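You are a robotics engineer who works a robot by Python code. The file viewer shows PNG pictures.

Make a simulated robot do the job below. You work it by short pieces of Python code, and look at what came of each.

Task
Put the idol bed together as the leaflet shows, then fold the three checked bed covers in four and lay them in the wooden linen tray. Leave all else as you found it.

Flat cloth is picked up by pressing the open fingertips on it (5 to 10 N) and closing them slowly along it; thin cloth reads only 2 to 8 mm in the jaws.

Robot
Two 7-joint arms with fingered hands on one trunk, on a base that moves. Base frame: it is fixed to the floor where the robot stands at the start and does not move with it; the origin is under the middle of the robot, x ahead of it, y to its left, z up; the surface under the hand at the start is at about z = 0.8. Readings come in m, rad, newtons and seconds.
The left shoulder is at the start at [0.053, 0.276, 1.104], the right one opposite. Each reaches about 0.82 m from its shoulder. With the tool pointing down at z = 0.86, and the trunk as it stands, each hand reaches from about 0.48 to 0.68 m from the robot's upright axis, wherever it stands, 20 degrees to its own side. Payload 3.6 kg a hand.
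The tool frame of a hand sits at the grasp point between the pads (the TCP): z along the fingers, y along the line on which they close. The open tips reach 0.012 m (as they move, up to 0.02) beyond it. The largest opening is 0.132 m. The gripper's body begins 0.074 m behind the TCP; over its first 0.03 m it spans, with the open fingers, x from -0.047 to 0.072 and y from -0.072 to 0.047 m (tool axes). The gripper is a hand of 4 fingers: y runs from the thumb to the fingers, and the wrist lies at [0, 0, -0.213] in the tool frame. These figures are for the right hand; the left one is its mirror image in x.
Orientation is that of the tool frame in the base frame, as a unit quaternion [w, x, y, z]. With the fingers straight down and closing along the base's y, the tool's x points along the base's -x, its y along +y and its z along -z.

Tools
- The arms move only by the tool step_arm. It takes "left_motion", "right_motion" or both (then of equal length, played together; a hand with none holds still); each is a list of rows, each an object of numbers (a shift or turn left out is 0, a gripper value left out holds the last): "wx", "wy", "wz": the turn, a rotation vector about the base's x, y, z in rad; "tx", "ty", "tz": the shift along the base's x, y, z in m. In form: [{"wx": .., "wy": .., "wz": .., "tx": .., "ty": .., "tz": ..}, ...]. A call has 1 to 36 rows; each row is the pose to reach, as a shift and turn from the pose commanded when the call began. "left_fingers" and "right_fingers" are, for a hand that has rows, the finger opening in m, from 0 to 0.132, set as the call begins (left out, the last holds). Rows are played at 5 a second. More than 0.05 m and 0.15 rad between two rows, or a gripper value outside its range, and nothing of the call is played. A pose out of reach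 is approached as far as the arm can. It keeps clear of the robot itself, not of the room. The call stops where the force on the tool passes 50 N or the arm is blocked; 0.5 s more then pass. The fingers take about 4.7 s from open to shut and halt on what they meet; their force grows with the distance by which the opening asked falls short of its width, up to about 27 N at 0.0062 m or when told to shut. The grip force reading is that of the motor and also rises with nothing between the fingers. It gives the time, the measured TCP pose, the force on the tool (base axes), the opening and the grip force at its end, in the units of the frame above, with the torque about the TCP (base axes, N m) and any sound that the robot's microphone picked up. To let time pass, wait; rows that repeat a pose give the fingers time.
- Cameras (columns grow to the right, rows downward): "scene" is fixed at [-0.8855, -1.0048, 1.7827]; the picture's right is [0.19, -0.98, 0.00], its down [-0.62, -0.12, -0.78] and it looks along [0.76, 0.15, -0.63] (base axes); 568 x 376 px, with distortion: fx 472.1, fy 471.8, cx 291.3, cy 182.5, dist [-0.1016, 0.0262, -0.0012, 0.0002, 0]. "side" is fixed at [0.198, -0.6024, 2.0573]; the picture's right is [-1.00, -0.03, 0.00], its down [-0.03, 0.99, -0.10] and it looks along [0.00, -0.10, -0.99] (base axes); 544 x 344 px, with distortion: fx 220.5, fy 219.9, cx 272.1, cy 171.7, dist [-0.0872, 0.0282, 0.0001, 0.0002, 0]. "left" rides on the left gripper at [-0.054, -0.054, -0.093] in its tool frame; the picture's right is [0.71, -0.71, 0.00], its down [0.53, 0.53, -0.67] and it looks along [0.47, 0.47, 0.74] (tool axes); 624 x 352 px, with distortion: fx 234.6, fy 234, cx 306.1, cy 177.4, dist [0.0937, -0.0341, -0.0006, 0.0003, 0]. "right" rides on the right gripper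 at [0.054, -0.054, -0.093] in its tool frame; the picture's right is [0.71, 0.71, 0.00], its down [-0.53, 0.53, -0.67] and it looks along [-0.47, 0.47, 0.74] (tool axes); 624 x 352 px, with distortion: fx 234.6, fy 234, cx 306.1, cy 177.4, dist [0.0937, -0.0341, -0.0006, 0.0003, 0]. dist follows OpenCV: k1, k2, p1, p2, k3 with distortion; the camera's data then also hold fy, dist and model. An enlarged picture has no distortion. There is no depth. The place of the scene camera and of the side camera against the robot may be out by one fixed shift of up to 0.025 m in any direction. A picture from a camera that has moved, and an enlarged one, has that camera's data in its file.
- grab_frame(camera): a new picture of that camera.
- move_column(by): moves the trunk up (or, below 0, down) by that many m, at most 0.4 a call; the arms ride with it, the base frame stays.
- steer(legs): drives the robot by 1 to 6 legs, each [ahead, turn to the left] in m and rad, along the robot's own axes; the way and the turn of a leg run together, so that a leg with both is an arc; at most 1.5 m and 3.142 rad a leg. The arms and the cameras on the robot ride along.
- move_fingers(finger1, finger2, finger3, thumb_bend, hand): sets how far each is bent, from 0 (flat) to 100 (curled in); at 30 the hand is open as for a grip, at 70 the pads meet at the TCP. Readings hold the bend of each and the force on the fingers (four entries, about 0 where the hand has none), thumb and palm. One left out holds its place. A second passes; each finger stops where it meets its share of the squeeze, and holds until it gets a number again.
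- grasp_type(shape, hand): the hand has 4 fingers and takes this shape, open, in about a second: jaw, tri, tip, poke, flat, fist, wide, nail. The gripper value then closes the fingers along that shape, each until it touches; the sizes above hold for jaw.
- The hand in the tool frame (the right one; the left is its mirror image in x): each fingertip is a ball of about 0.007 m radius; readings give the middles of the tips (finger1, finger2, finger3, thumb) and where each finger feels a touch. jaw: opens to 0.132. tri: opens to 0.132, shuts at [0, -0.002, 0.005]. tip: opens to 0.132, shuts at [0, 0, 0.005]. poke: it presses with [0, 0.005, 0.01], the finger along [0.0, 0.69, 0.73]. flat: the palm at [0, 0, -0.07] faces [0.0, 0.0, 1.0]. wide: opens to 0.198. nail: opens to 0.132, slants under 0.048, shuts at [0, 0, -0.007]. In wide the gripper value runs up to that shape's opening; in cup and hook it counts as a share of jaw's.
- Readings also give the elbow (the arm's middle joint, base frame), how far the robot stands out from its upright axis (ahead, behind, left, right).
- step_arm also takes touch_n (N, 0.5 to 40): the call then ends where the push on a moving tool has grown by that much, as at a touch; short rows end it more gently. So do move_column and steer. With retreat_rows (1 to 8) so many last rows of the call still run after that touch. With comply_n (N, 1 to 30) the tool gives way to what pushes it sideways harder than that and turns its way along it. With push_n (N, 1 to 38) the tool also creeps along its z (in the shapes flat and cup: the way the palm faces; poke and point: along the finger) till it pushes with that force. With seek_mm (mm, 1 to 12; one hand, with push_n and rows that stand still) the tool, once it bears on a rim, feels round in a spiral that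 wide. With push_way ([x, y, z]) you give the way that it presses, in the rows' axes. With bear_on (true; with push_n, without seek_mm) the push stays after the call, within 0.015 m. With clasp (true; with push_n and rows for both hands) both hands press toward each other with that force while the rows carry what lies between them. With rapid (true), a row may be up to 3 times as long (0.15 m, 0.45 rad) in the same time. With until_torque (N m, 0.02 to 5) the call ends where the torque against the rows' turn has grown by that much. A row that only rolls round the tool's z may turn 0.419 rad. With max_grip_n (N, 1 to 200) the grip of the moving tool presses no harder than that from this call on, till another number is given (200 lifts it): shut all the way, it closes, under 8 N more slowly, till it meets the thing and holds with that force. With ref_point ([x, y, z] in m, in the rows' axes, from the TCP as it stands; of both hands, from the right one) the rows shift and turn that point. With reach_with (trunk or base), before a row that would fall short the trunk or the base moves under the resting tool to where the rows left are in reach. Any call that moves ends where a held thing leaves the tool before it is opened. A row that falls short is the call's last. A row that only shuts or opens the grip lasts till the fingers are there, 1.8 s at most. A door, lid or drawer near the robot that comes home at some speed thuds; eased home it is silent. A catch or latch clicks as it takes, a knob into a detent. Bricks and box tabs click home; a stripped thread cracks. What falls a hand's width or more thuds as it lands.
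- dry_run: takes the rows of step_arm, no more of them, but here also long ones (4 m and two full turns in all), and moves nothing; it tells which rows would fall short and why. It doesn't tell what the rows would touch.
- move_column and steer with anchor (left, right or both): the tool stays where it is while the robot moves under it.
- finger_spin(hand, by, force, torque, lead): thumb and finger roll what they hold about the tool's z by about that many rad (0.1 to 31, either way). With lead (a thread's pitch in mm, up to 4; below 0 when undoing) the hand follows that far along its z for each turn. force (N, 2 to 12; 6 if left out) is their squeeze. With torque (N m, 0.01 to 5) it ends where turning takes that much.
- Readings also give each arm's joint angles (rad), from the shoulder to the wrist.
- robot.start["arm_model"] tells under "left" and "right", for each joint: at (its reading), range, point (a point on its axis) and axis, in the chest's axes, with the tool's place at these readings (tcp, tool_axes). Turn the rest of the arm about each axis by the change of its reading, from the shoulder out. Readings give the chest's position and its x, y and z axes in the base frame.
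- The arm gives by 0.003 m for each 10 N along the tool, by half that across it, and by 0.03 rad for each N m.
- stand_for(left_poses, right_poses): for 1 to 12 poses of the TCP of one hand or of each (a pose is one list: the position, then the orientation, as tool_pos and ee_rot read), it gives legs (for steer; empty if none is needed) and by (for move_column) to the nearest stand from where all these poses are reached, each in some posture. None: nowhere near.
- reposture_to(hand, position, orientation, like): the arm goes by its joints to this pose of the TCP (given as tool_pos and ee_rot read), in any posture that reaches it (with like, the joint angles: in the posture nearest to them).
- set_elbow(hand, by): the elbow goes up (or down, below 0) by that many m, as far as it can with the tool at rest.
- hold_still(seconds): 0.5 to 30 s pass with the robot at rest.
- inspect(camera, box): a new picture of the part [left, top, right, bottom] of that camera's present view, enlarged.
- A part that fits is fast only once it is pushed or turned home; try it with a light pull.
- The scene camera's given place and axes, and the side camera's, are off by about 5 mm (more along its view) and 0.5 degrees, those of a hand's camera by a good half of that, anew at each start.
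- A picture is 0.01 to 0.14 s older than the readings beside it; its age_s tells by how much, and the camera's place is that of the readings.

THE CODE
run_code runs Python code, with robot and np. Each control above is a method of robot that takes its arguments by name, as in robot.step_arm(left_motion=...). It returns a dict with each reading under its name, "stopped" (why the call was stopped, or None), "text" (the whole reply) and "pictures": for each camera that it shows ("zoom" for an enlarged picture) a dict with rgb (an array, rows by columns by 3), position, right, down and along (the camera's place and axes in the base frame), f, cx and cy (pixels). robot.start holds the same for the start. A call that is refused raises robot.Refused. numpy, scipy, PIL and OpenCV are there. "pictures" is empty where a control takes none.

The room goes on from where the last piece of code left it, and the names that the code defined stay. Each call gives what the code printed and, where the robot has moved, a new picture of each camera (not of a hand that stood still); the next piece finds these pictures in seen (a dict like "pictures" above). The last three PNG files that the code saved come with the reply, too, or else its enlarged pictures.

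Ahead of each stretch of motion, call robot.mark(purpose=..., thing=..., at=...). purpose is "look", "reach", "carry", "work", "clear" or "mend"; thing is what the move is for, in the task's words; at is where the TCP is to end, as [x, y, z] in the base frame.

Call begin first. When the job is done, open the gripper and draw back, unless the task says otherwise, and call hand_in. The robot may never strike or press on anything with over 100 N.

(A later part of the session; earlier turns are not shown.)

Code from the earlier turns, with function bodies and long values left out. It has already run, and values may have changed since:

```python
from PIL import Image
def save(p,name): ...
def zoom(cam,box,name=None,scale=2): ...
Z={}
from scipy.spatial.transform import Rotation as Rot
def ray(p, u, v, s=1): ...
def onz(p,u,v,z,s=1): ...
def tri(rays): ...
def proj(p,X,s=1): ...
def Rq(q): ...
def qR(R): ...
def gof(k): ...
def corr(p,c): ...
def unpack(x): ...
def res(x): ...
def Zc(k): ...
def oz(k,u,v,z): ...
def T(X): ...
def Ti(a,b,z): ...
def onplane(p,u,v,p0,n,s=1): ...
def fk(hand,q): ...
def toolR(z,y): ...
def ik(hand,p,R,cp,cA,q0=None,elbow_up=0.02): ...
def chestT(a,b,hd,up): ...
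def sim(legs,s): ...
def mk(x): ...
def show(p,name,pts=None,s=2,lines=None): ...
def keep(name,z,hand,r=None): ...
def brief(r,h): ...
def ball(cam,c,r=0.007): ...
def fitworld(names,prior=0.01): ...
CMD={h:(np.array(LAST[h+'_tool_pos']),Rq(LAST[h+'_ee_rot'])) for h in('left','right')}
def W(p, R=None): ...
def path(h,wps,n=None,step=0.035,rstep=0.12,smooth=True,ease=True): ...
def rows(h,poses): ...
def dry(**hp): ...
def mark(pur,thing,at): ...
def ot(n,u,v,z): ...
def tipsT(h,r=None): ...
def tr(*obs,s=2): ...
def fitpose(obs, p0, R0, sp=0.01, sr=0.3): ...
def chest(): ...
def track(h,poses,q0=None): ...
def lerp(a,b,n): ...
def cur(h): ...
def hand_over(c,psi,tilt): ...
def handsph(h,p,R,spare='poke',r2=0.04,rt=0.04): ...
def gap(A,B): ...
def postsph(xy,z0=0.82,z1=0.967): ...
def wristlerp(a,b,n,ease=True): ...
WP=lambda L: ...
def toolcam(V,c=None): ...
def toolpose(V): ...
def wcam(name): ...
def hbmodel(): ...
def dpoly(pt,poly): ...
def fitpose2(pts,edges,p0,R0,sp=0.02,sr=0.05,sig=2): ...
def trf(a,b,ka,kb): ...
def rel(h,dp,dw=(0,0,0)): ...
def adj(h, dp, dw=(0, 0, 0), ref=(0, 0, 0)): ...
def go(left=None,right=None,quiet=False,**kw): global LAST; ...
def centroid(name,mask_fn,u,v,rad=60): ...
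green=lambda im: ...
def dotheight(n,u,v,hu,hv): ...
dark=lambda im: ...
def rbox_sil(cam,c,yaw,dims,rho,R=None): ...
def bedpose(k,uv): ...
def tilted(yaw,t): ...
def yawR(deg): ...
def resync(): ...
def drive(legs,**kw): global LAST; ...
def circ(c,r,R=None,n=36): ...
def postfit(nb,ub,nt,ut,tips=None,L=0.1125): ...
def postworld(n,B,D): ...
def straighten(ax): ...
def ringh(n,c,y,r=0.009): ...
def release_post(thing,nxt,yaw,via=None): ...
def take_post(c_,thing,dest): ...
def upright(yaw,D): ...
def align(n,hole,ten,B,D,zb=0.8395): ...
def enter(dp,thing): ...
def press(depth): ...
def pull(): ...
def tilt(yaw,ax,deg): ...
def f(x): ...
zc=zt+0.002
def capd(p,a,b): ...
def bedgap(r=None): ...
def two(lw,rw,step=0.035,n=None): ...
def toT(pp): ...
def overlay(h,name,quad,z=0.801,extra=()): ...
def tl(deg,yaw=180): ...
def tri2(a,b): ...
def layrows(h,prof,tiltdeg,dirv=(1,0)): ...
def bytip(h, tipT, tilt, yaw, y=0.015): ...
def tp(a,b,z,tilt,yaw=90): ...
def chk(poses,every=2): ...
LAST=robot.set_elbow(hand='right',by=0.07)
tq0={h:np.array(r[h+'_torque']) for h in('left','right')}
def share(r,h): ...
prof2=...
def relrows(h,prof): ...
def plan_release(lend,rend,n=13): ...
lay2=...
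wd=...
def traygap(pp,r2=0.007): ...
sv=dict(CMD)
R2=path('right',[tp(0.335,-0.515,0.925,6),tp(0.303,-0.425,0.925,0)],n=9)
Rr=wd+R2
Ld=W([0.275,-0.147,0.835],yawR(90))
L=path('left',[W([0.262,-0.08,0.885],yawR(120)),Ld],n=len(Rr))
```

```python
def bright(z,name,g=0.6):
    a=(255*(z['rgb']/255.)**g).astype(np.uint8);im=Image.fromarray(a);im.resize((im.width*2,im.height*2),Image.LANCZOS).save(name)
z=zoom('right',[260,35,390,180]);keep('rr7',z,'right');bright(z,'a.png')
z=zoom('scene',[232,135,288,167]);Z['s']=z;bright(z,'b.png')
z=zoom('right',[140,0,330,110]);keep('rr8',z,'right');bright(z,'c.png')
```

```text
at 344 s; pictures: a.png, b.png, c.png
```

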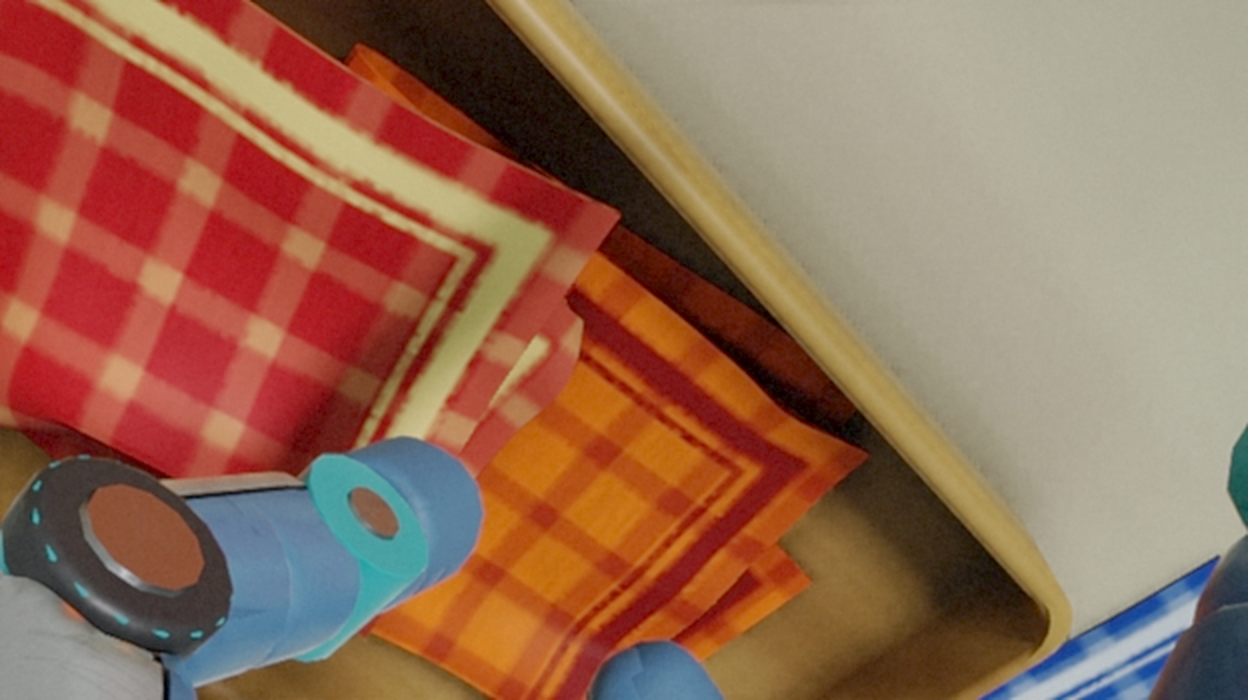

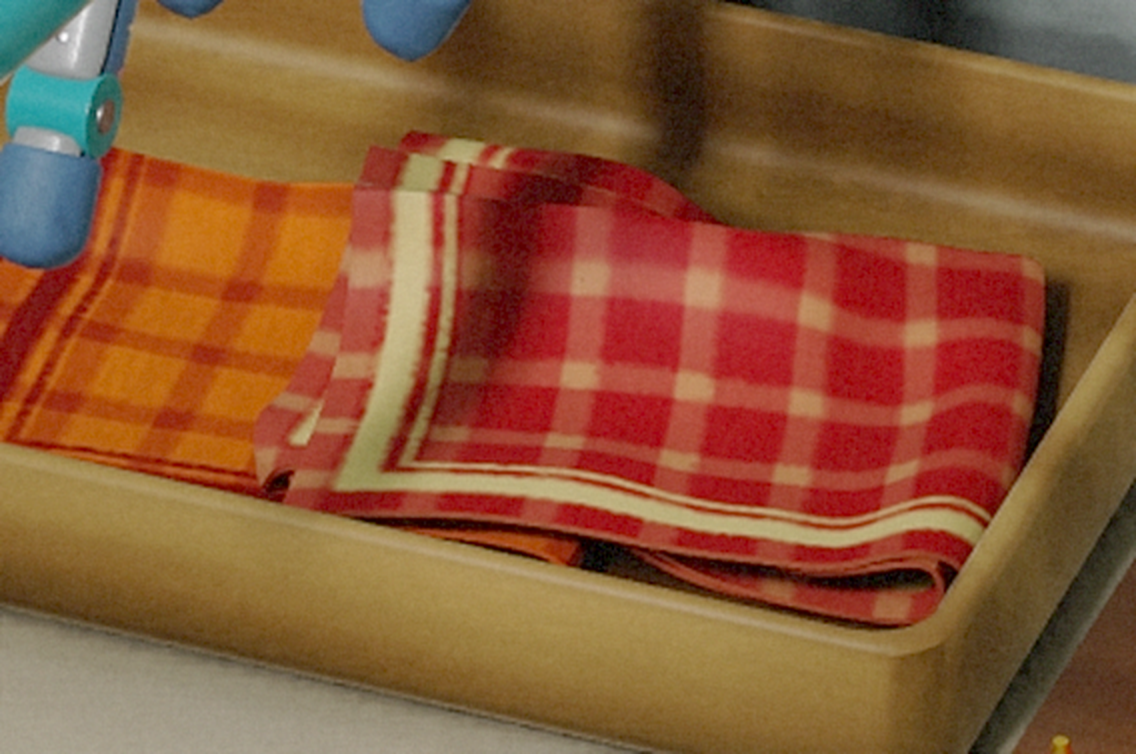

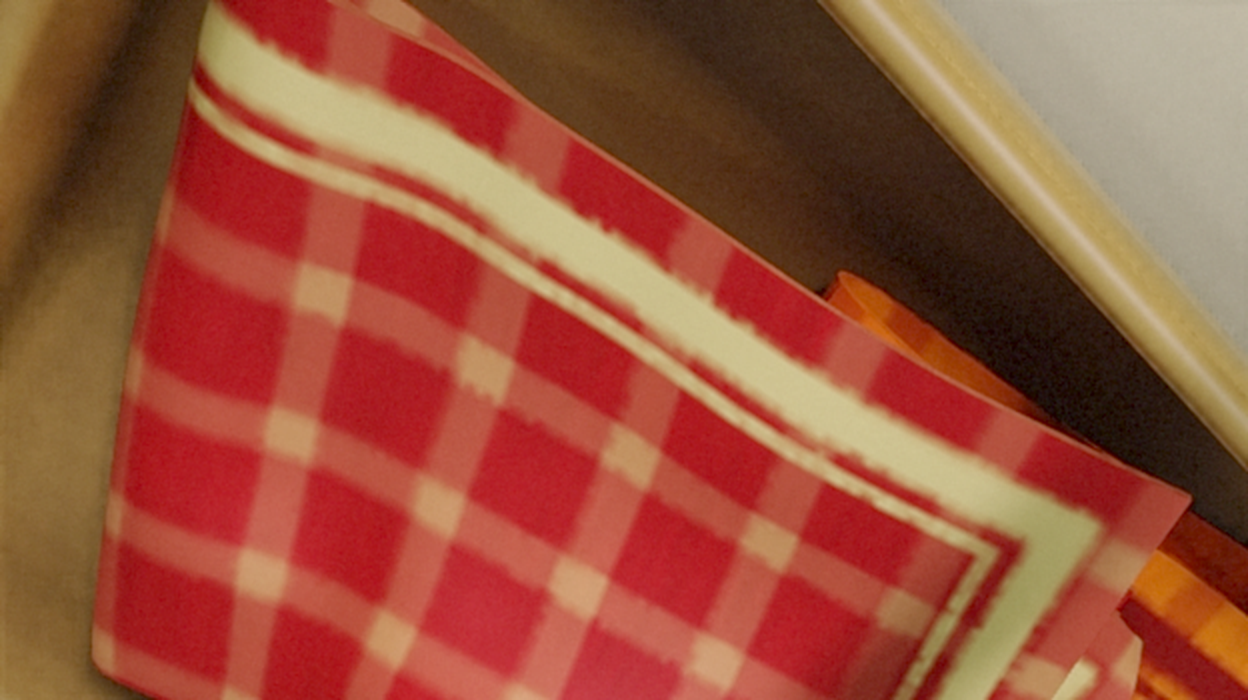

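```python
for nm,u,v,z in [('exp',810,582,0.807),('expside',778,546,0.807),('expend',705,660,0.807),('top',867,457,0.811),('topedge',748,570,0.81),('bottom',858,412,0.808),('redtop',621,215,0.826),('redbump',582,325,0.822),('rimcorner',1060,615,0.831),('rim',700,210,0.831),('rim',1000,520,0.831)]:
    print(nm,np.round(ot('rr7',u,v,z),4))
def bythumb(tipT,tilt,yaw=90,y=0.032):
    R=yawR(yaw)*Rot.from_rotvec([np.radians(-tilt),0,0])
    return W(np.array(tipT)-R.apply([0,-y,0.005]),R)
for tilt in(30,35,40):
  for a in (0.318,0.296):
    P=bythumb([a,-0.33,0.8135],tilt);p,R=toT(P)
    S,rad=handsph('right',p,R,'tip',0.032,0.032)
    c=[(0.276,-0.298),(0.44,-0.298),(0.44,-0.538),(0.276,-0.538),(0.276,-0.298)]
    rim=np.array([np.r_[np.array(x)+(np.array(y)-x)*u,0.828] for x,y in zip(c[:-1],c[1:]) for u in np.linspace(0,1,60)])
    D=(np.linalg.norm(S[:,None]-rim[None],axis=2)-rad[:,None]-0.003).min(1)
    print(tilt,a,np.round(p,3),'f2',D[4:13].min().round(3),'th',D[13:22].min().round(3),'spare',D[22:].min().round(3),'thumb pts',np.round(S[[15,18,21]],3).tolist())
```

```text
exp [ 0.3141 -0.3271  0.807 ]
expside [ 0.3131 -0.34    0.807 ]
expend [ 0.3453 -0.3261  0.807 ]
top [ 0.2859 -0.3473  0.811 ]
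topedge [ 0.3206 -0.3416  0.81  ]
bottom [ 0.2818 -0.3552  0.808 ]
redtop [ 0.2849 -0.4227  0.826 ]
redbump [ 0.3034 -0.4123  0.822 ]
rimcorner [ 0.2757 -0.3017  0.831 ]
rim [ 0.2747 -0.4159  0.831 ]
rim [ 0.2722 -0.3309  0.831 ]
30 0.318 [ 0.318 -0.305  0.834] f2 0.017 th 0.023 spare 0.009 thumb pts [[0.318, -0.368, 0.841], [0.318, -0.345, 0.826], [0.318, -0.33, 0.814]]
30 0.296 [ 0.296 -0.305  0.834] f2 0.017 th 0.008 spare 0.009 thumb pts [[0.296, -0.368, 0.841], [0.296, -0.345, 0.826], [0.296, -0.33, 0.814]]
35 0.318 [ 0.318 -0.307  0.836] f2 0.018 th 0.023 spare 0.012 thumb pts [[0.318, -0.371, 0.837], [0.318, -0.346, 0.824], [0.318, -0.33, 0.814]]
35 0.296 [ 0.296 -0.307  0.836] f2 0.018 th 0.008 spare 0.012 thumb pts [[0.296, -0.371, 0.837], [0.296, -0.346, 0.824], [0.296, -0.33, 0.814]]
40 0.318 [ 0.318 -0.309  0.838] f2 0.02 th 0.023 spare 0.015 thumb pts [[0.318, -0.373, 0.834], [0.318, -0.347, 0.823], [0.318, -0.33, 0.814]]
40 0.296 [ 0.296 -0.309  0.838] f2 0.02 th 0.008 spare 0.015 thumb pts [[0.296, -0.373, 0.834], [0.296, -0.347, 0.823], [0.296, -0.33, 0.814]]
at 344 s; pictures: none, as the robot has not moved
```

```python
Pr=bythumb([0.322,-0.3315,0.8195],30)
Pl=W([0.275,-0.147,0.820],yawR(90))
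Rr=path('right',[bythumb([0.316,-0.35,0.875],20),Pr],n=11)
L=path('left',[Pl],n=11)
print(min(gap(handsph('left',*toT(l),'tip',0.056,0.056),handsph('right',*toT(x),'tip',0.032,0.032)) for l,x in zip(L,Rr)))
d=robot.dry_run(left_motion=rows('left',L),right_motion=rows('right',Rr));print(d['text'][:200]);print(chk(Rr,5))
if 'every row' in d['text']:
    mark('mend','orange checked bed cover',Pr[0])
    r=go(left=L,right=Rr,right_fingers=0.05)
    print(tipsT('right'))
    z=zoom('right',[150,40,400,200]);keep('ro1',z,'right');bright(z,'a.png')
    Z['t']=zoom('side',[215,190,255,222],'b.png')
```

```text
0.04671074832666016
every row is in reach
left fingertips at the last pose, as now bent (base frame): [[0.489, -0.342, 0.829], [0.402, -0.273, 0.815], [0.299, -0.315, 0.83], [0.386, -0.384, 0.814]]
right fingertips at th
[ 0.305 -0.408  0.924] 0.0 [ 0.1  -0.6   1.23] bed 0.179 wall 0.049 low 0.91
[ 0.314 -0.332  0.9  ] 0.0 [ 0.11 -0.58  1.19] bed 0.154 wall 0.04 low 0.884
[ 0.322 -0.306  0.84 ] 0.0 [ 0.11 -0.58  1.13] bed 0.089 wall 0.032 low 0.823
0.0890983874829164
t 346.5 stopped None left T [ 0.275  -0.147   0.8197] F [-0.1, 0.2, 0.4] Tq [-0.03, -0.03, 0.01] open 0.0981 grip 0.1 tip bend [6.0, 40.0, 6.0, 41.0] ff [0.0, 0.0, 0.1, 0.0, 0.0, 0.0] 
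 tips [[-0.0957, 0.0002, -0.009], [-0.0005, 0.0558, 0.0043], [0.0965, -0.0004, -0.0106], [-0.0003, -0.0556, 0.0064]] 
 q [1.381, 0.438, -1.47, 1.225, -1.648, 1.304, -0.504] elbow [0.117  0.0816 1.1141]
 err [-0.     -0.     -0.0003] 0.008
t 346.5 stopped None right T [ 0.3217 -0.3061  0.8375] F [-0.1, -0.6, 0.7] Tq [0.02, -0.04, 0.0] open 0.0499 grip 0.0 tip bend [6.0, 55.0, 5.0, 55.0] ff [0.1, 0.0, 0.0, 0.0, 0.1, 0.1] 
 tips [[0.0957, 0.0004, -0.0103], [-0.0001, 0.0304, 0.0047], [-0.097, 0.0001, -0.009], [0.0002, -0.0311, 0.0049]] 
 q [1.384, 0.586, -1.58, 1.098, 2.119, -0.878, -1.052] elbow [ 0.1065 -0.5782  1.1261]
 err [-0.0003  0.0002 -0.0023] 0.0016
[[ 0.226  -0.3107  0.8467]
 [ 0.3219 -0.2774  0.8486]
 [ 0.4187 -0.3106  0.8453]
 [ 0.3215 -0.3306  0.8177]]
at 347 s; pictures: scene, right, left, side, a.png, b.png
```

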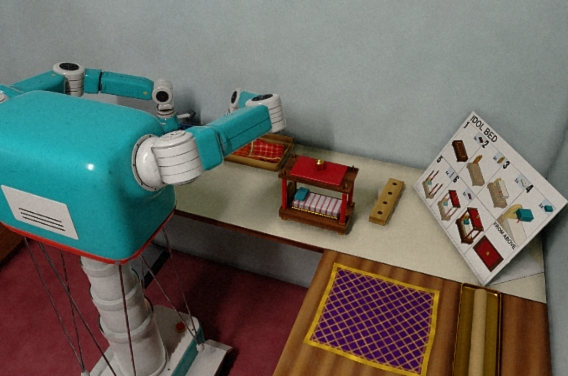

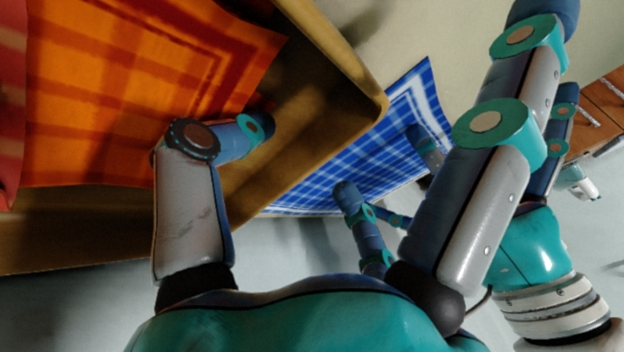

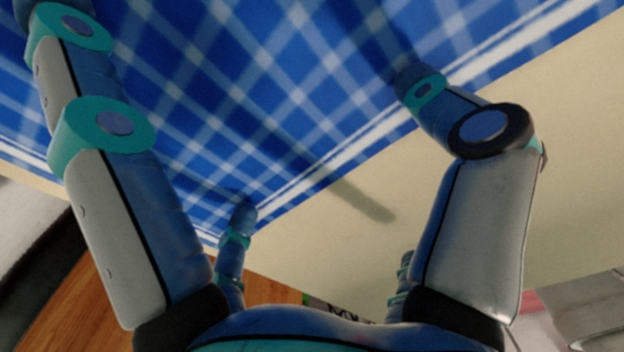

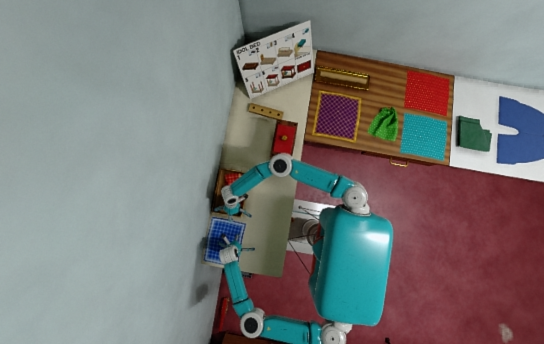

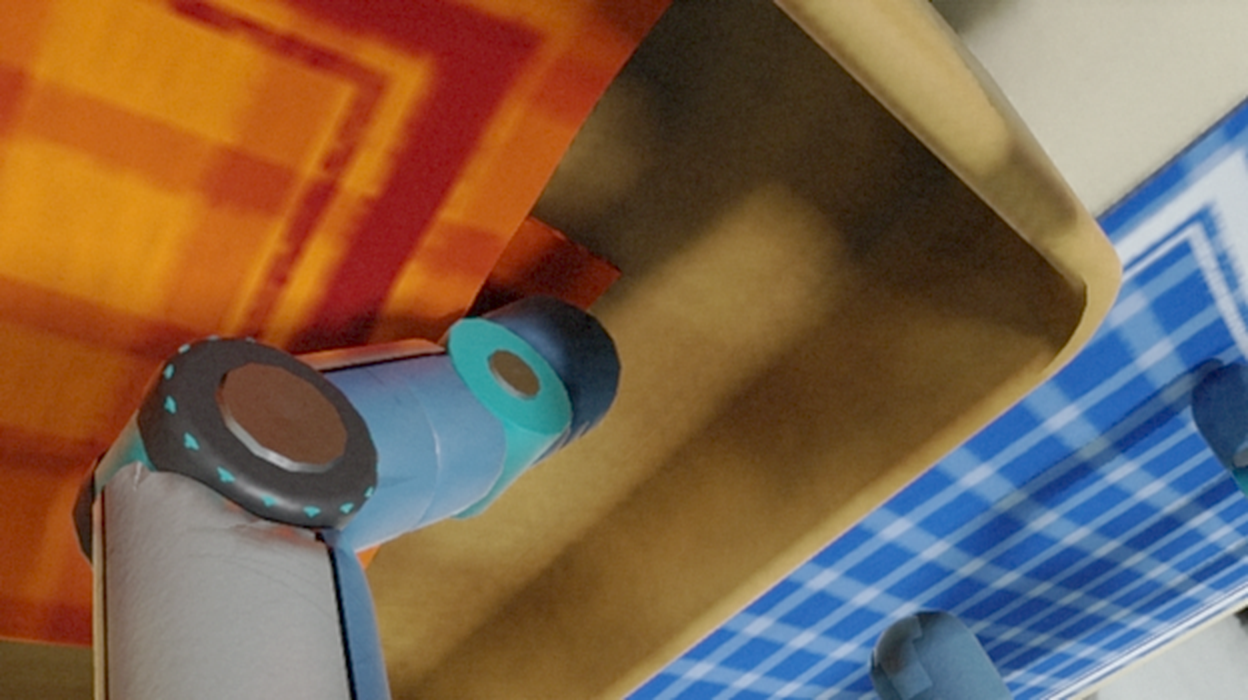

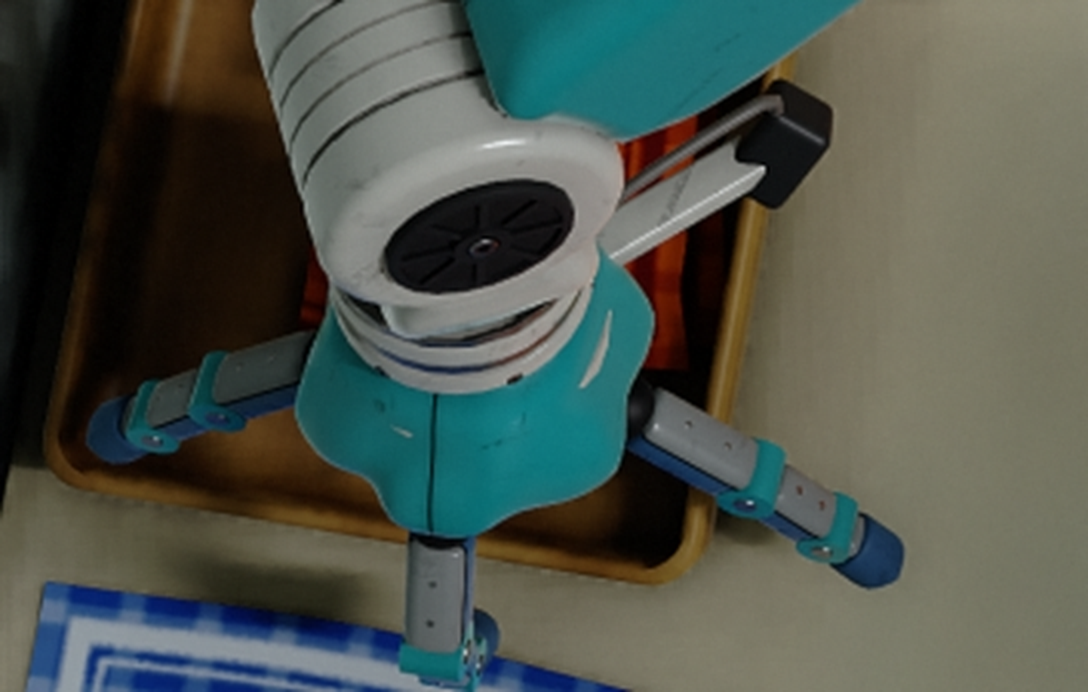

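```python
print(tr(('rr7',810,582),('ro1',622,272)),np.round(ot('ro1',622,272,0.806),4),np.round(ot('ro1',528,215,0.809),4))
tq0['left']=np.array(LAST['left_torque']);tq0['right']=np.array(LAST['right_torque'])
mark('work','blue checked bed cover',CMD['left'][0])
Rr=[adj('right',[0,-0.0015*min(1,(i+1)/2),0]) for i in range(5)]
r=go(left=[CMD['left']]*5,right=Rr,push_n=3.5,push_way=[0,0,-1])
print(tipsT('right'),tipsT('left'),share(r,'left'))
z=zoom('right',[150,40,400,200]);keep('ro2',z,'right');bright(z,'a.png')
```

```text
(array([ 0.3141, -0.3242,  0.8049]), np.float64(0.00137)) [ 0.3129 -0.3238  0.806 ] [ 0.3103 -0.3404  0.809 ]
t 348.0 stopped None left T [ 0.2745 -0.1472  0.8161] F [0.4, -0.8, 2.6] Tq [0.07, -0.01, 0.0] open 0.0992 grip 0.1 tip bend [6.0, 40.0, 6.0, 40.0] ff [0.1, 0.0, 0.1, 0.1, 0.1, 0.1] 
 tips [[-0.0957, 0.0002, -0.009], [-0.0005, 0.0558, 0.0043], [0.0965, -0.0004, -0.0106], [-0.0003, -0.057, 0.0054]] 
 q [1.375, 0.435, -1.473, 1.22, -1.653, 1.299, -0.504] elbow [0.1163 0.0804 1.112 ]
 err [-0.0005 -0.0002 -0.0039] 0.0066
t 348.0 stopped None right T [ 0.3213 -0.3077  0.8322] F [0.0, -0.8, 2.3] Tq [-0.04, -0.05, 0.0] open 0.05 grip 0.0 tip bend [6.0, 55.0, 5.0, 55.0] ff [0.0, 0.0, 0.1, 0.0, 0.0, 0.1] 
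 tips [[0.0957, 0.0004, -0.0103], [-0.0001, 0.0304, 0.0047], [-0.097, 0.0001, -0.009], [0.0005, -0.03, 0.0049]] 
 q [1.374, 0.583, -1.58, 1.091, 2.114, -0.874, -1.058] elbow [ 0.1056 -0.5782  1.123 ]
 err [-0.0007  0.     -0.0076] 0.0047
[[ 0.2256 -0.3124  0.8414]
 [ 0.3214 -0.279   0.8432]
 [ 0.4183 -0.3123  0.8401]
 [ 0.3207 -0.3314  0.8131]] [[ 0.3702 -0.1475  0.8247]
 [ 0.2753 -0.0914  0.8119]
 [ 0.1781 -0.1471  0.8271]
 [ 0.2745 -0.2042  0.8106]] -0.03697282143355895
at 348 s; pictures: scene, right, left, side, a.png
```

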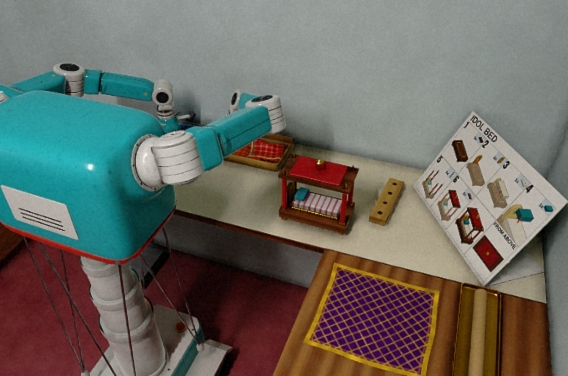

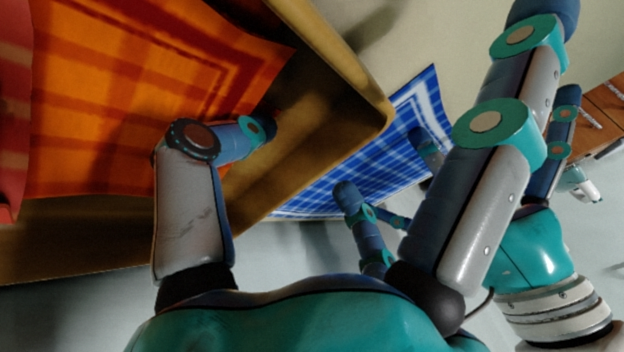

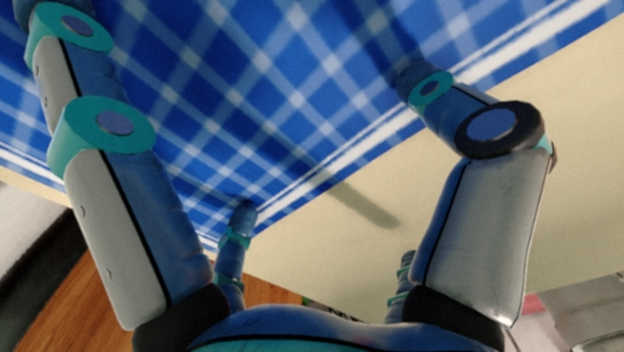

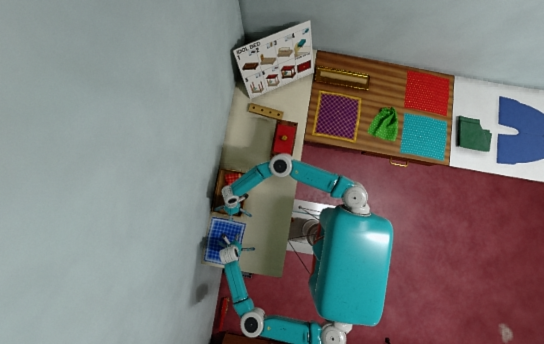

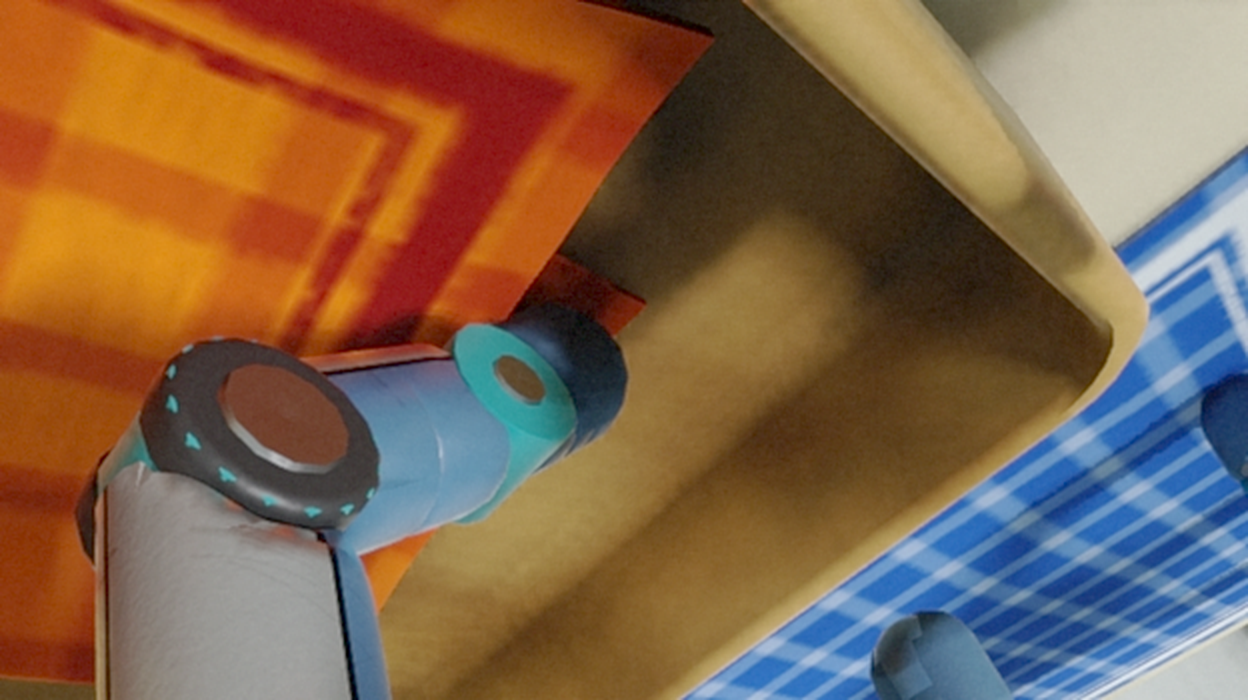

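```python
def foldposes(b,z,am):
    ps=[W([am,b,z+0.02],yawR(170)),W([am,b,z-0.004],yawR(170)),W([am,b,z+0.083],yawR(170))]
    for i,(s,dz) in enumerate(prof2):
        ps.append(W([am-s,b,z+0.083+dz],Rot.from_rotvec([0,np.radians(-32*(i+1)/9),0])*yawR(170)))
    ps.append(W([am-0.098-0.022,b,z+0.019],Rot.from_rotvec([0,np.radians(-25),0])*yawR(170)))
    ps.append(W([am-0.098-0.042,b,z+0.05],Rot.from_rotvec([0,np.radians(-14),0])*yawR(170)))
    return ps
for am in(0.25,0.235):
    d=robot.dry_run(left_motion=rows('left',foldposes(-0.05,0.82,am)),right_motion=rows('right',foldposes(-0.232,0.816,am)));print(am,d['text'][:400])
chk(foldposes(-0.232,0.816,0.25),3)
for am in (0.25,0.26):
    p,R=toT(W([am,-0.236,0.812],yawR(170)));S,rad=handsph('right',p,R,'tip',0.03,0.03)
    print(am,(np.linalg.norm(S[:,None,:2]-rim[None,:,:2],axis=2)-rad[:,None]-0.003).min(1)[22:31].round(3))
```

```text
0.25 every row is in reach
left fingertips at the last pose, as now bent (base frame): [[0.272, -0.118, 0.882], [0.194, -0.193, 0.851], [0.212, -0.301, 0.875], [0.298, -0.227, 0.878]]
right fingertips at the last pose, as now bent (base frame): [[0.187, -0.481, 0.87], [0.191, -0.38, 0.852], [0.246, -0.298, 0.877], [0.247, -0.399, 0.867]]
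0.235 every row is in reach
left fingertips at the last pose, as now bent (base frame): [[0.257, -0.116, 0.882], [0.179, -0.191, 0.851], [0.198, -0.299, 0.875], [0.283, -0.225, 0.878]]
right fingertips at the last pose, as now bent (base frame): [[0.172, -0.479, 0.87], [0.176, -0.378, 0.852], [0.231, -0.296, 0.877], [0.232, -0.397, 0.867]]
[ 0.25  -0.232  0.836] 0.0 [ 0.12 -0.46  1.17] bed 0.19 wall 0.141 low 0.822
[ 0.244 -0.232  0.898] 0.0 [ 0.12 -0.48  1.22] bed 0.219 wall 0.153 low 0.884
[ 0.202 -0.232  0.877] 0.0 [ 0.11 -0.48  1.23] bed 0.232 wall 0.215 low 0.861
[ 0.164 -0.232  0.841] 0.0 [ 0.11 -0.46  1.21] bed 0.229 wall 0.266 low 0.825
[ 0.13  -0.232  0.835] 0.0 [ 0.11 -0.45  1.21] bed 0.229 wall 0.3 low 0.819
[ 0.11  -0.232  0.866] 0.0 [ 0.11 -0.47  1.22] bed 0.229 wall 0.307 low 0.85
0.25 [0.027 0.025 0.025 0.026 0.027 0.028 0.029 0.03  0.031]
0.26 [0.018 0.015 0.015 0.016 0.017 0.018 0.019 0.02  0.021]
at 348 s; pictures: scene, side
```

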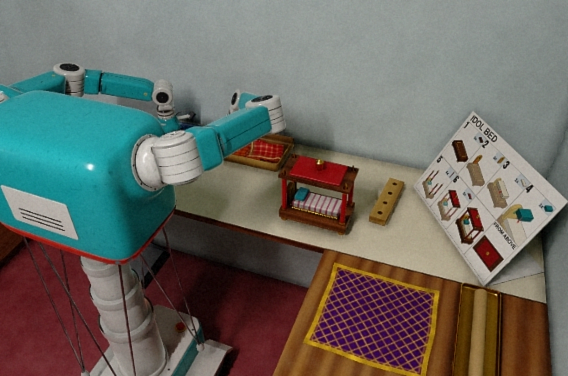

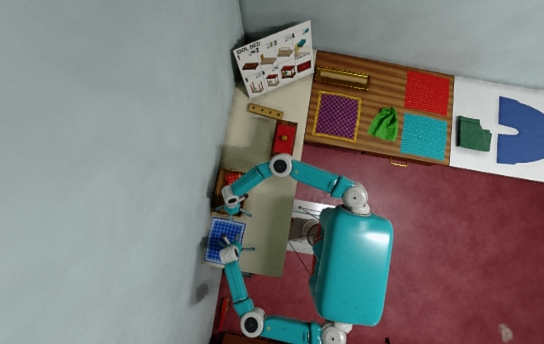

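```python
us=np.arange(1,12)/11;us=us-0.5*np.sin(2*np.pi*us)/(2*np.pi)
L=[adj('left',[-0.095*u,0,0],(-0.9*min(1,u*8),0,0)) for u in us]
Rr=[adj('right',[-0.022*u,-0.005*u,0]) for u in us]
mark('carry','blue checked bed cover',L[-1][0])
r=go(left=L,right=Rr,push_n=4,push_way=[0,0,-1])
print(tipsT('right'),tipsT('left'),share(r,'left'))
z=zoom('right',[150,20,400,200]);keep('ro3',z,'right');bright(z,'a.png')
Z['t']=zoom('side',[200,190,290,280],'b.png')
```

```text
t 350.7 stopped None left T [ 0.1803 -0.1477  0.8164] F [0.9, -0.1, 3.7] Tq [0.24, -0.02, -0.04] open 0.1003 grip 0.0 tip bend [6.0, 40.0, 6.0, 40.0] ff [0.0, 0.0, 0.0, 0.0, 0.0, 0.0] 
 tips [[-0.0957, 0.0002, -0.009], [-0.0005, 0.0573, 0.0049], [0.0965, -0.0004, -0.0106], [-0.0003, -0.057, 0.0054]] 
 q [1.347, 0.565, -1.511, 1.684, -1.758, 1.286, -0.159] elbow [0.1102 0.1231 1.1152]
 err [ 0.0008 -0.0005  0.0003] 0.0089
t 350.7 stopped None right T [ 0.3    -0.3119  0.8341] F [0.7, -0.4, 4.5] Tq [-0.05, -0.02, 0.02] open 0.049 grip 0.1 tip bend [6.0, 55.0, 5.0, 55.0] ff [0.0, 0.1, 0.0, 0.0, 0.0, 0.0] 
 tips [[0.0957, 0.0004, -0.0103], [-0.0001, 0.0304, 0.0047], [-0.097, 0.0001, -0.009], [0.0001, -0.0324, 0.0059]] 
 q [1.377, 0.654, -1.6, 1.243, 2.068, -0.819, -0.979] elbow [ 0.1013 -0.599   1.1312]
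 err [0.0008 0.0008 0.0019] 0.0047
[[ 0.2043 -0.3167  0.8428]
 [ 0.3001 -0.2832  0.8452]
 [ 0.397  -0.3164  0.8424]
 [ 0.3    -0.3371  0.8128]] [[ 0.276  -0.1479  0.8249]
 [ 0.181  -0.0904  0.8109]
 [ 0.0838 -0.1475  0.8275]
 [ 0.1803 -0.2047  0.8116]] -0.0718972495468727
at 351 s; pictures: scene, right, left, side, a.png, b.png
```

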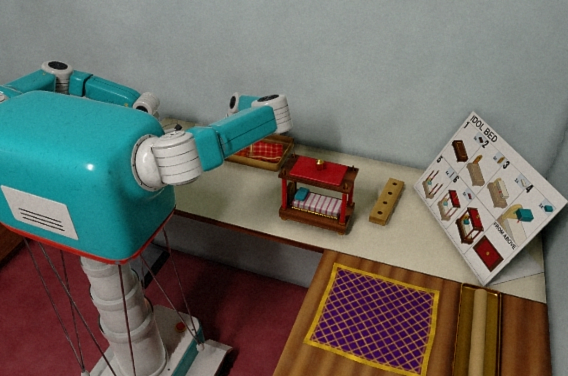

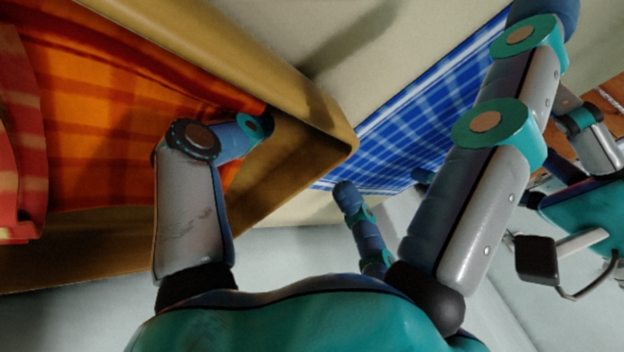

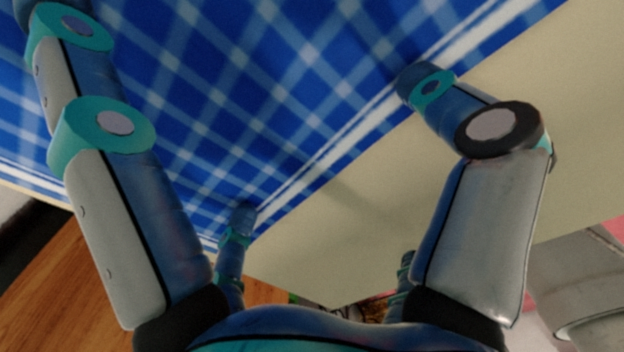

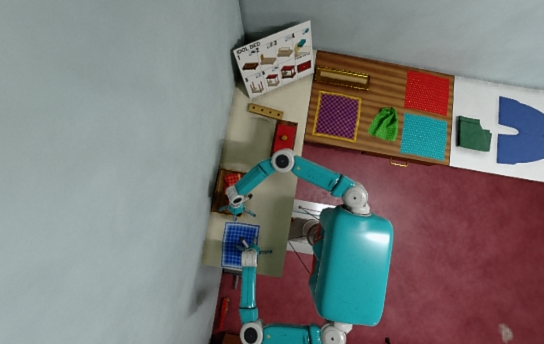

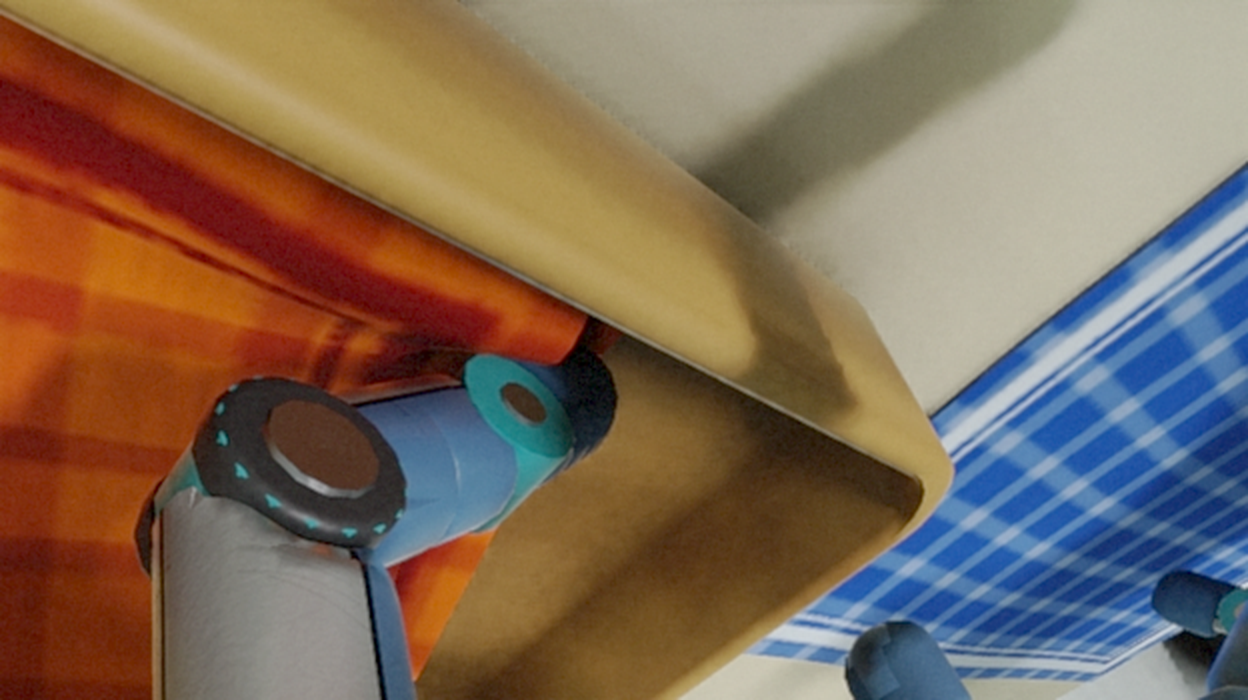

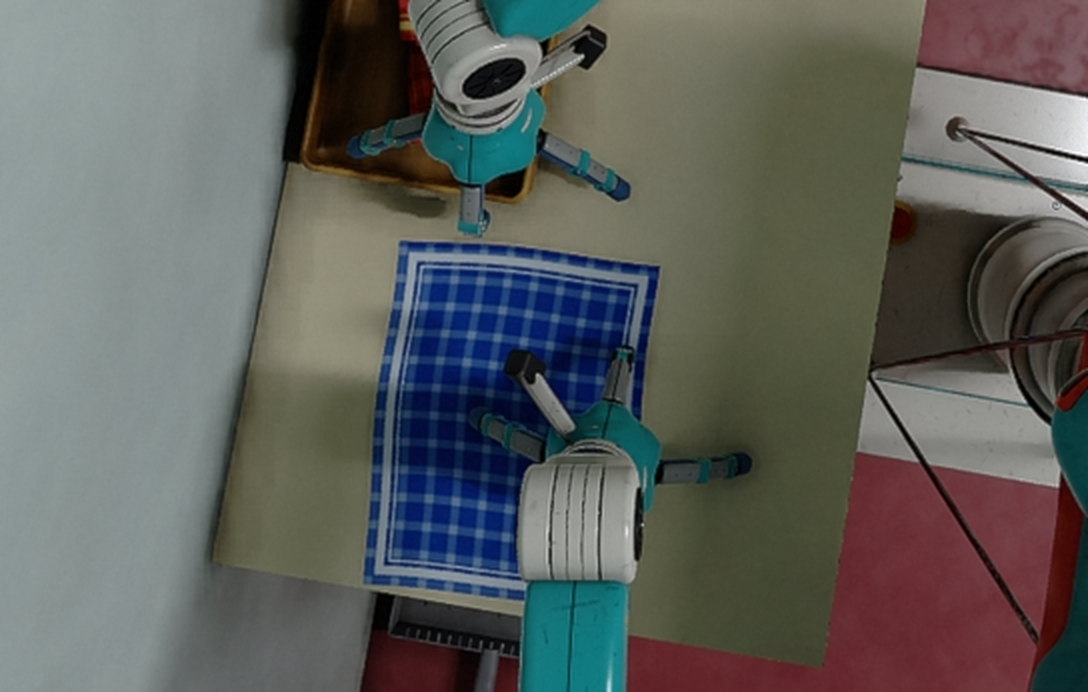

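```python
Z['t']=zoom('side',[218,217,268,272],'a.png')
keep('bl1',zoom('left',[0,0,624,352],'b.png'),'left')
print(Z['t']['rgb'].shape)
```

```text
(346, 544, 3)
at 351 s; pictures: a.png, b.png
```

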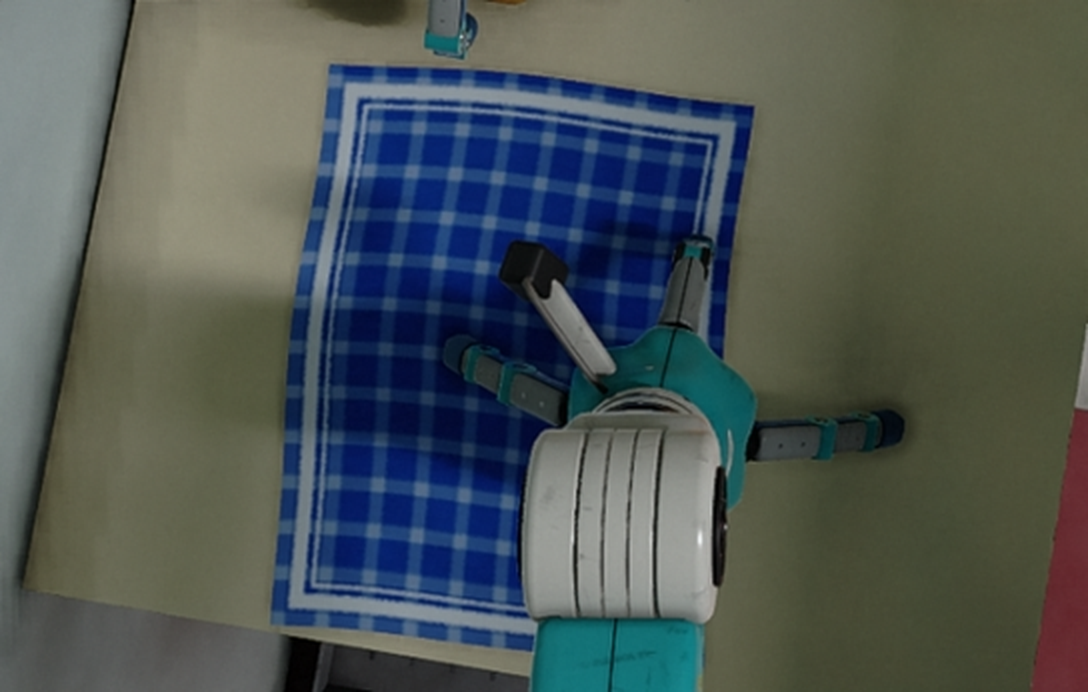

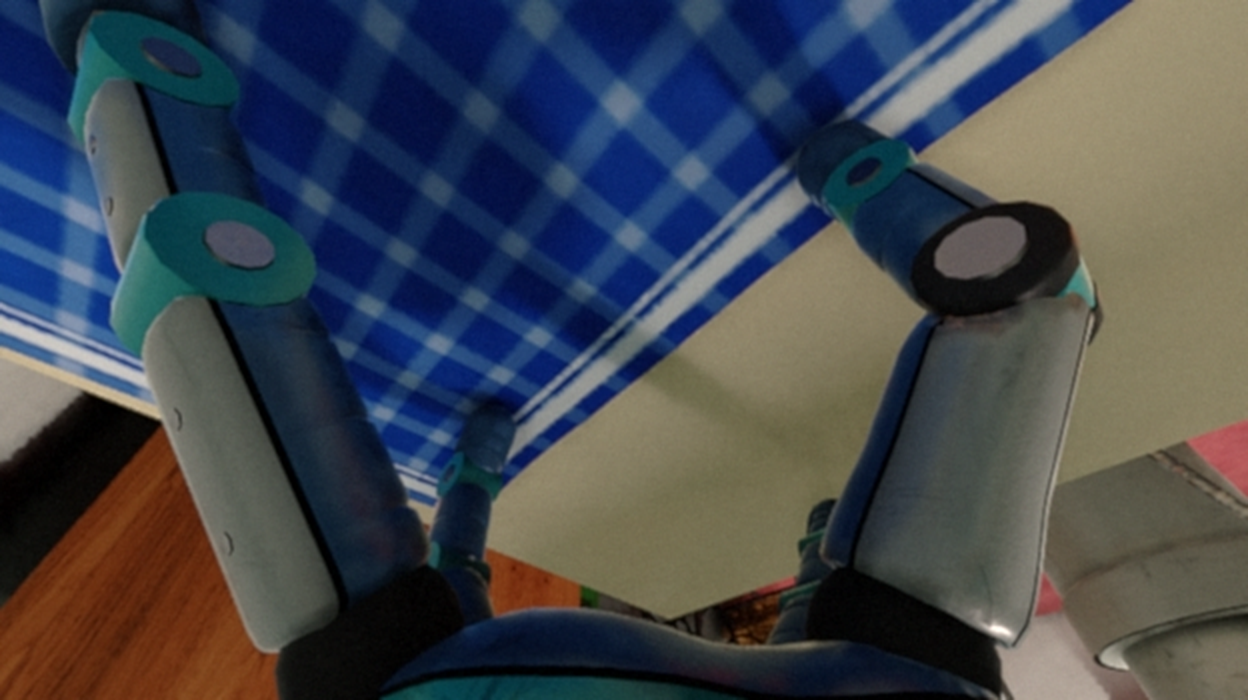

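```python
FR=T(oz('t',330,65,zc));NR=T(oz('t',755,106,zc));FL=T(oz('t',272,625,zc));EL=T(oz('t',530,651,zc));FM=T(oz('t',288,345,zc));NM=T(oz('t',726,345,zc));RM=T(oz('t',545,76,zc))
for n_,x in zip('FR NR FL EL FM NM RM'.split(),(FR,NR,FL,EL,FM,NM,RM)): print(n_,np.round(x,4))
for u,v in[(1130,2),(930,145),(700,330),(520,472)]: print(np.round(ot('bl1',u,v,0.804),4))
NL=FL+(EL-FL)/np.linalg.norm(EL-FL)*np.linalg.norm(NR-FR);print(NL)
```

```text
FR [ 0.362  -0.2505  0.7967]
NR [ 0.1658 -0.2642  0.7967]
FL [ 0.3417 -0.0027  0.7967]
EL [ 0.225  -0.0106  0.7967]
FM [ 0.3576 -0.1243  0.7967]
NM [ 0.1608 -0.1569  0.7967]
RM [ 0.2635 -0.2618  0.7967]
[ 0.164  -0.2546  0.804 ]
[ 0.1644 -0.2207  0.804 ]
[ 0.1598 -0.157   0.804 ]
[ 0.1543 -0.0702  0.804 ]
[ 0.1455 -0.016   0.7967]
at 351 s; pictures: none, as the robot has not moved
```

```python
Pl=W([0.2500,-0.0455,0.822],yawR(174.4));Pr=W([0.263,-0.2335,0.818],yawR(172))
N=20
L=path('left',[adj('left',[0.003,0.004,0.018]),W([0.225,-0.075,0.85],yawR(150)),W([0.247,-0.046,0.842],yawR(172)),Pl],n=N)
pr=T(CMD['right'][0])
Rr=path('right',[adj('right',[0.001,0.004,0.012]),adj('right',[0,0.008,0.04],(-8,0,0)),W([0.28,-0.275,0.885],Rot.from_rotvec([np.radians(-8),0,0])*yawR(130)),W([0.262,-0.237,0.858],yawR(169)),Pr],n=N)
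def rimgap(pp,r2):
    p,R=toT(pp);S,rad=handsph('right',p,R,'tip',r2,r2)
    Q=np.vstack([rim,rim-[0,0,0.008],rim-[0,0,0.016]])
    return round(float((np.linalg.norm(S[:,None]-Q[None],axis=2)-rad[:,None]).min()-0.003),3)
for i,(l,x) in enumerate(zip(L,Rr)):
    rl=max(0.032,0.057-0.0028*i)
    print(np.round(T(l[0]),3),np.round(T(x[0]),3),round(gap(handsph('left',*toT(l),'tip',rl,rl),handsph('right',*toT(x),'tip',0.032,0.032)),3),rimgap(x,0.032))
d=robot.dry_run(left_motion=rows('left',L),right_motion=rows('right',Rr));print(d['text'][:200]);print(chk(Rr,7))
print(max((Rr[i+1][1]*Rr[i][1].inv()).magnitude() for i in range(N-1)),max((L[i+1][1]*L[i][1].inv()).magnitude() for i in range(N-1)))
```

```text
[ 0.183 -0.144  0.835] [ 0.301 -0.307  0.855] 0.071 0.014
[ 0.186 -0.139  0.837] [ 0.3   -0.305  0.873] 0.066 0.025
[ 0.189 -0.135  0.839] [ 0.299 -0.302  0.876] 0.064 0.029
[ 0.192 -0.13   0.841] [ 0.298 -0.299  0.878] 0.065 0.032
[ 0.195 -0.125  0.843] [ 0.296 -0.297  0.88 ] 0.067 0.035
[ 0.198 -0.12   0.845] [ 0.294 -0.294  0.882] 0.072 0.038
[ 0.201 -0.115  0.846] [ 0.292 -0.291  0.883] 0.079 0.039
[ 0.204 -0.109  0.847] [ 0.289 -0.287  0.884] 0.085 0.04
[ 0.207 -0.103  0.848] [ 0.286 -0.283  0.885] 0.082 0.041
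[ 0.211 -0.098  0.849] [ 0.283 -0.279  0.885] 0.067 0.042
[ 0.214 -0.092  0.85 ] [ 0.28  -0.275  0.885] 0.051 0.043
[ 0.218 -0.086  0.85 ] [ 0.277 -0.27   0.884] 0.053 0.043
[ 0.222 -0.08   0.85 ] [ 0.274 -0.264  0.883] 0.054 0.042
[ 0.226 -0.074  0.85 ] [ 0.27  -0.257  0.88 ] 0.055 0.042
[ 0.23  -0.066  0.85 ] [ 0.267 -0.251  0.876] 0.058 0.043
[ 0.235 -0.059  0.849] [ 0.265 -0.246  0.872] 0.062 0.044
[ 0.239 -0.053  0.847] [ 0.263 -0.241  0.866] 0.058 0.046
[ 0.244 -0.048  0.845] [ 0.262 -0.238  0.86 ] 0.04 0.044
[ 0.247 -0.046  0.842] [ 0.262 -0.235  0.846] 0.026 0.03
[ 0.25  -0.046  0.822] [ 0.263 -0.233  0.818] 0.017 0.015
every row is in reach
left fingertips at the last pose, as now bent (base frame): [[0.406, -0.131, 0.83], [0.328, -0.211, 0.816], [0.36, -0.317, 0.831], [0.438, -0.238, 0.816]]
right fingertips at the
[ 0.301 -0.307  0.855] 0.0 [ 0.1  -0.59  1.15] bed 0.102 wall 0.053 low 0.839
[ 0.289 -0.287  0.884] 0.0 [ 0.12 -0.5   1.19] bed 0.184 wall 0.074 low 0.869
[ 0.267 -0.251  0.876] 0.0 [ 0.12 -0.47  1.19] bed 0.206 wall 0.134 low 0.862
[ 0.263 -0.233  0.818] 0.0 [ 0.11 -0.45  1.15] bed 0.18 wall 0.126 low 0.804
0.10235690902613823
0.10794519606982642 0.0897774504470966
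at 351 s; pictures: scene, side
```

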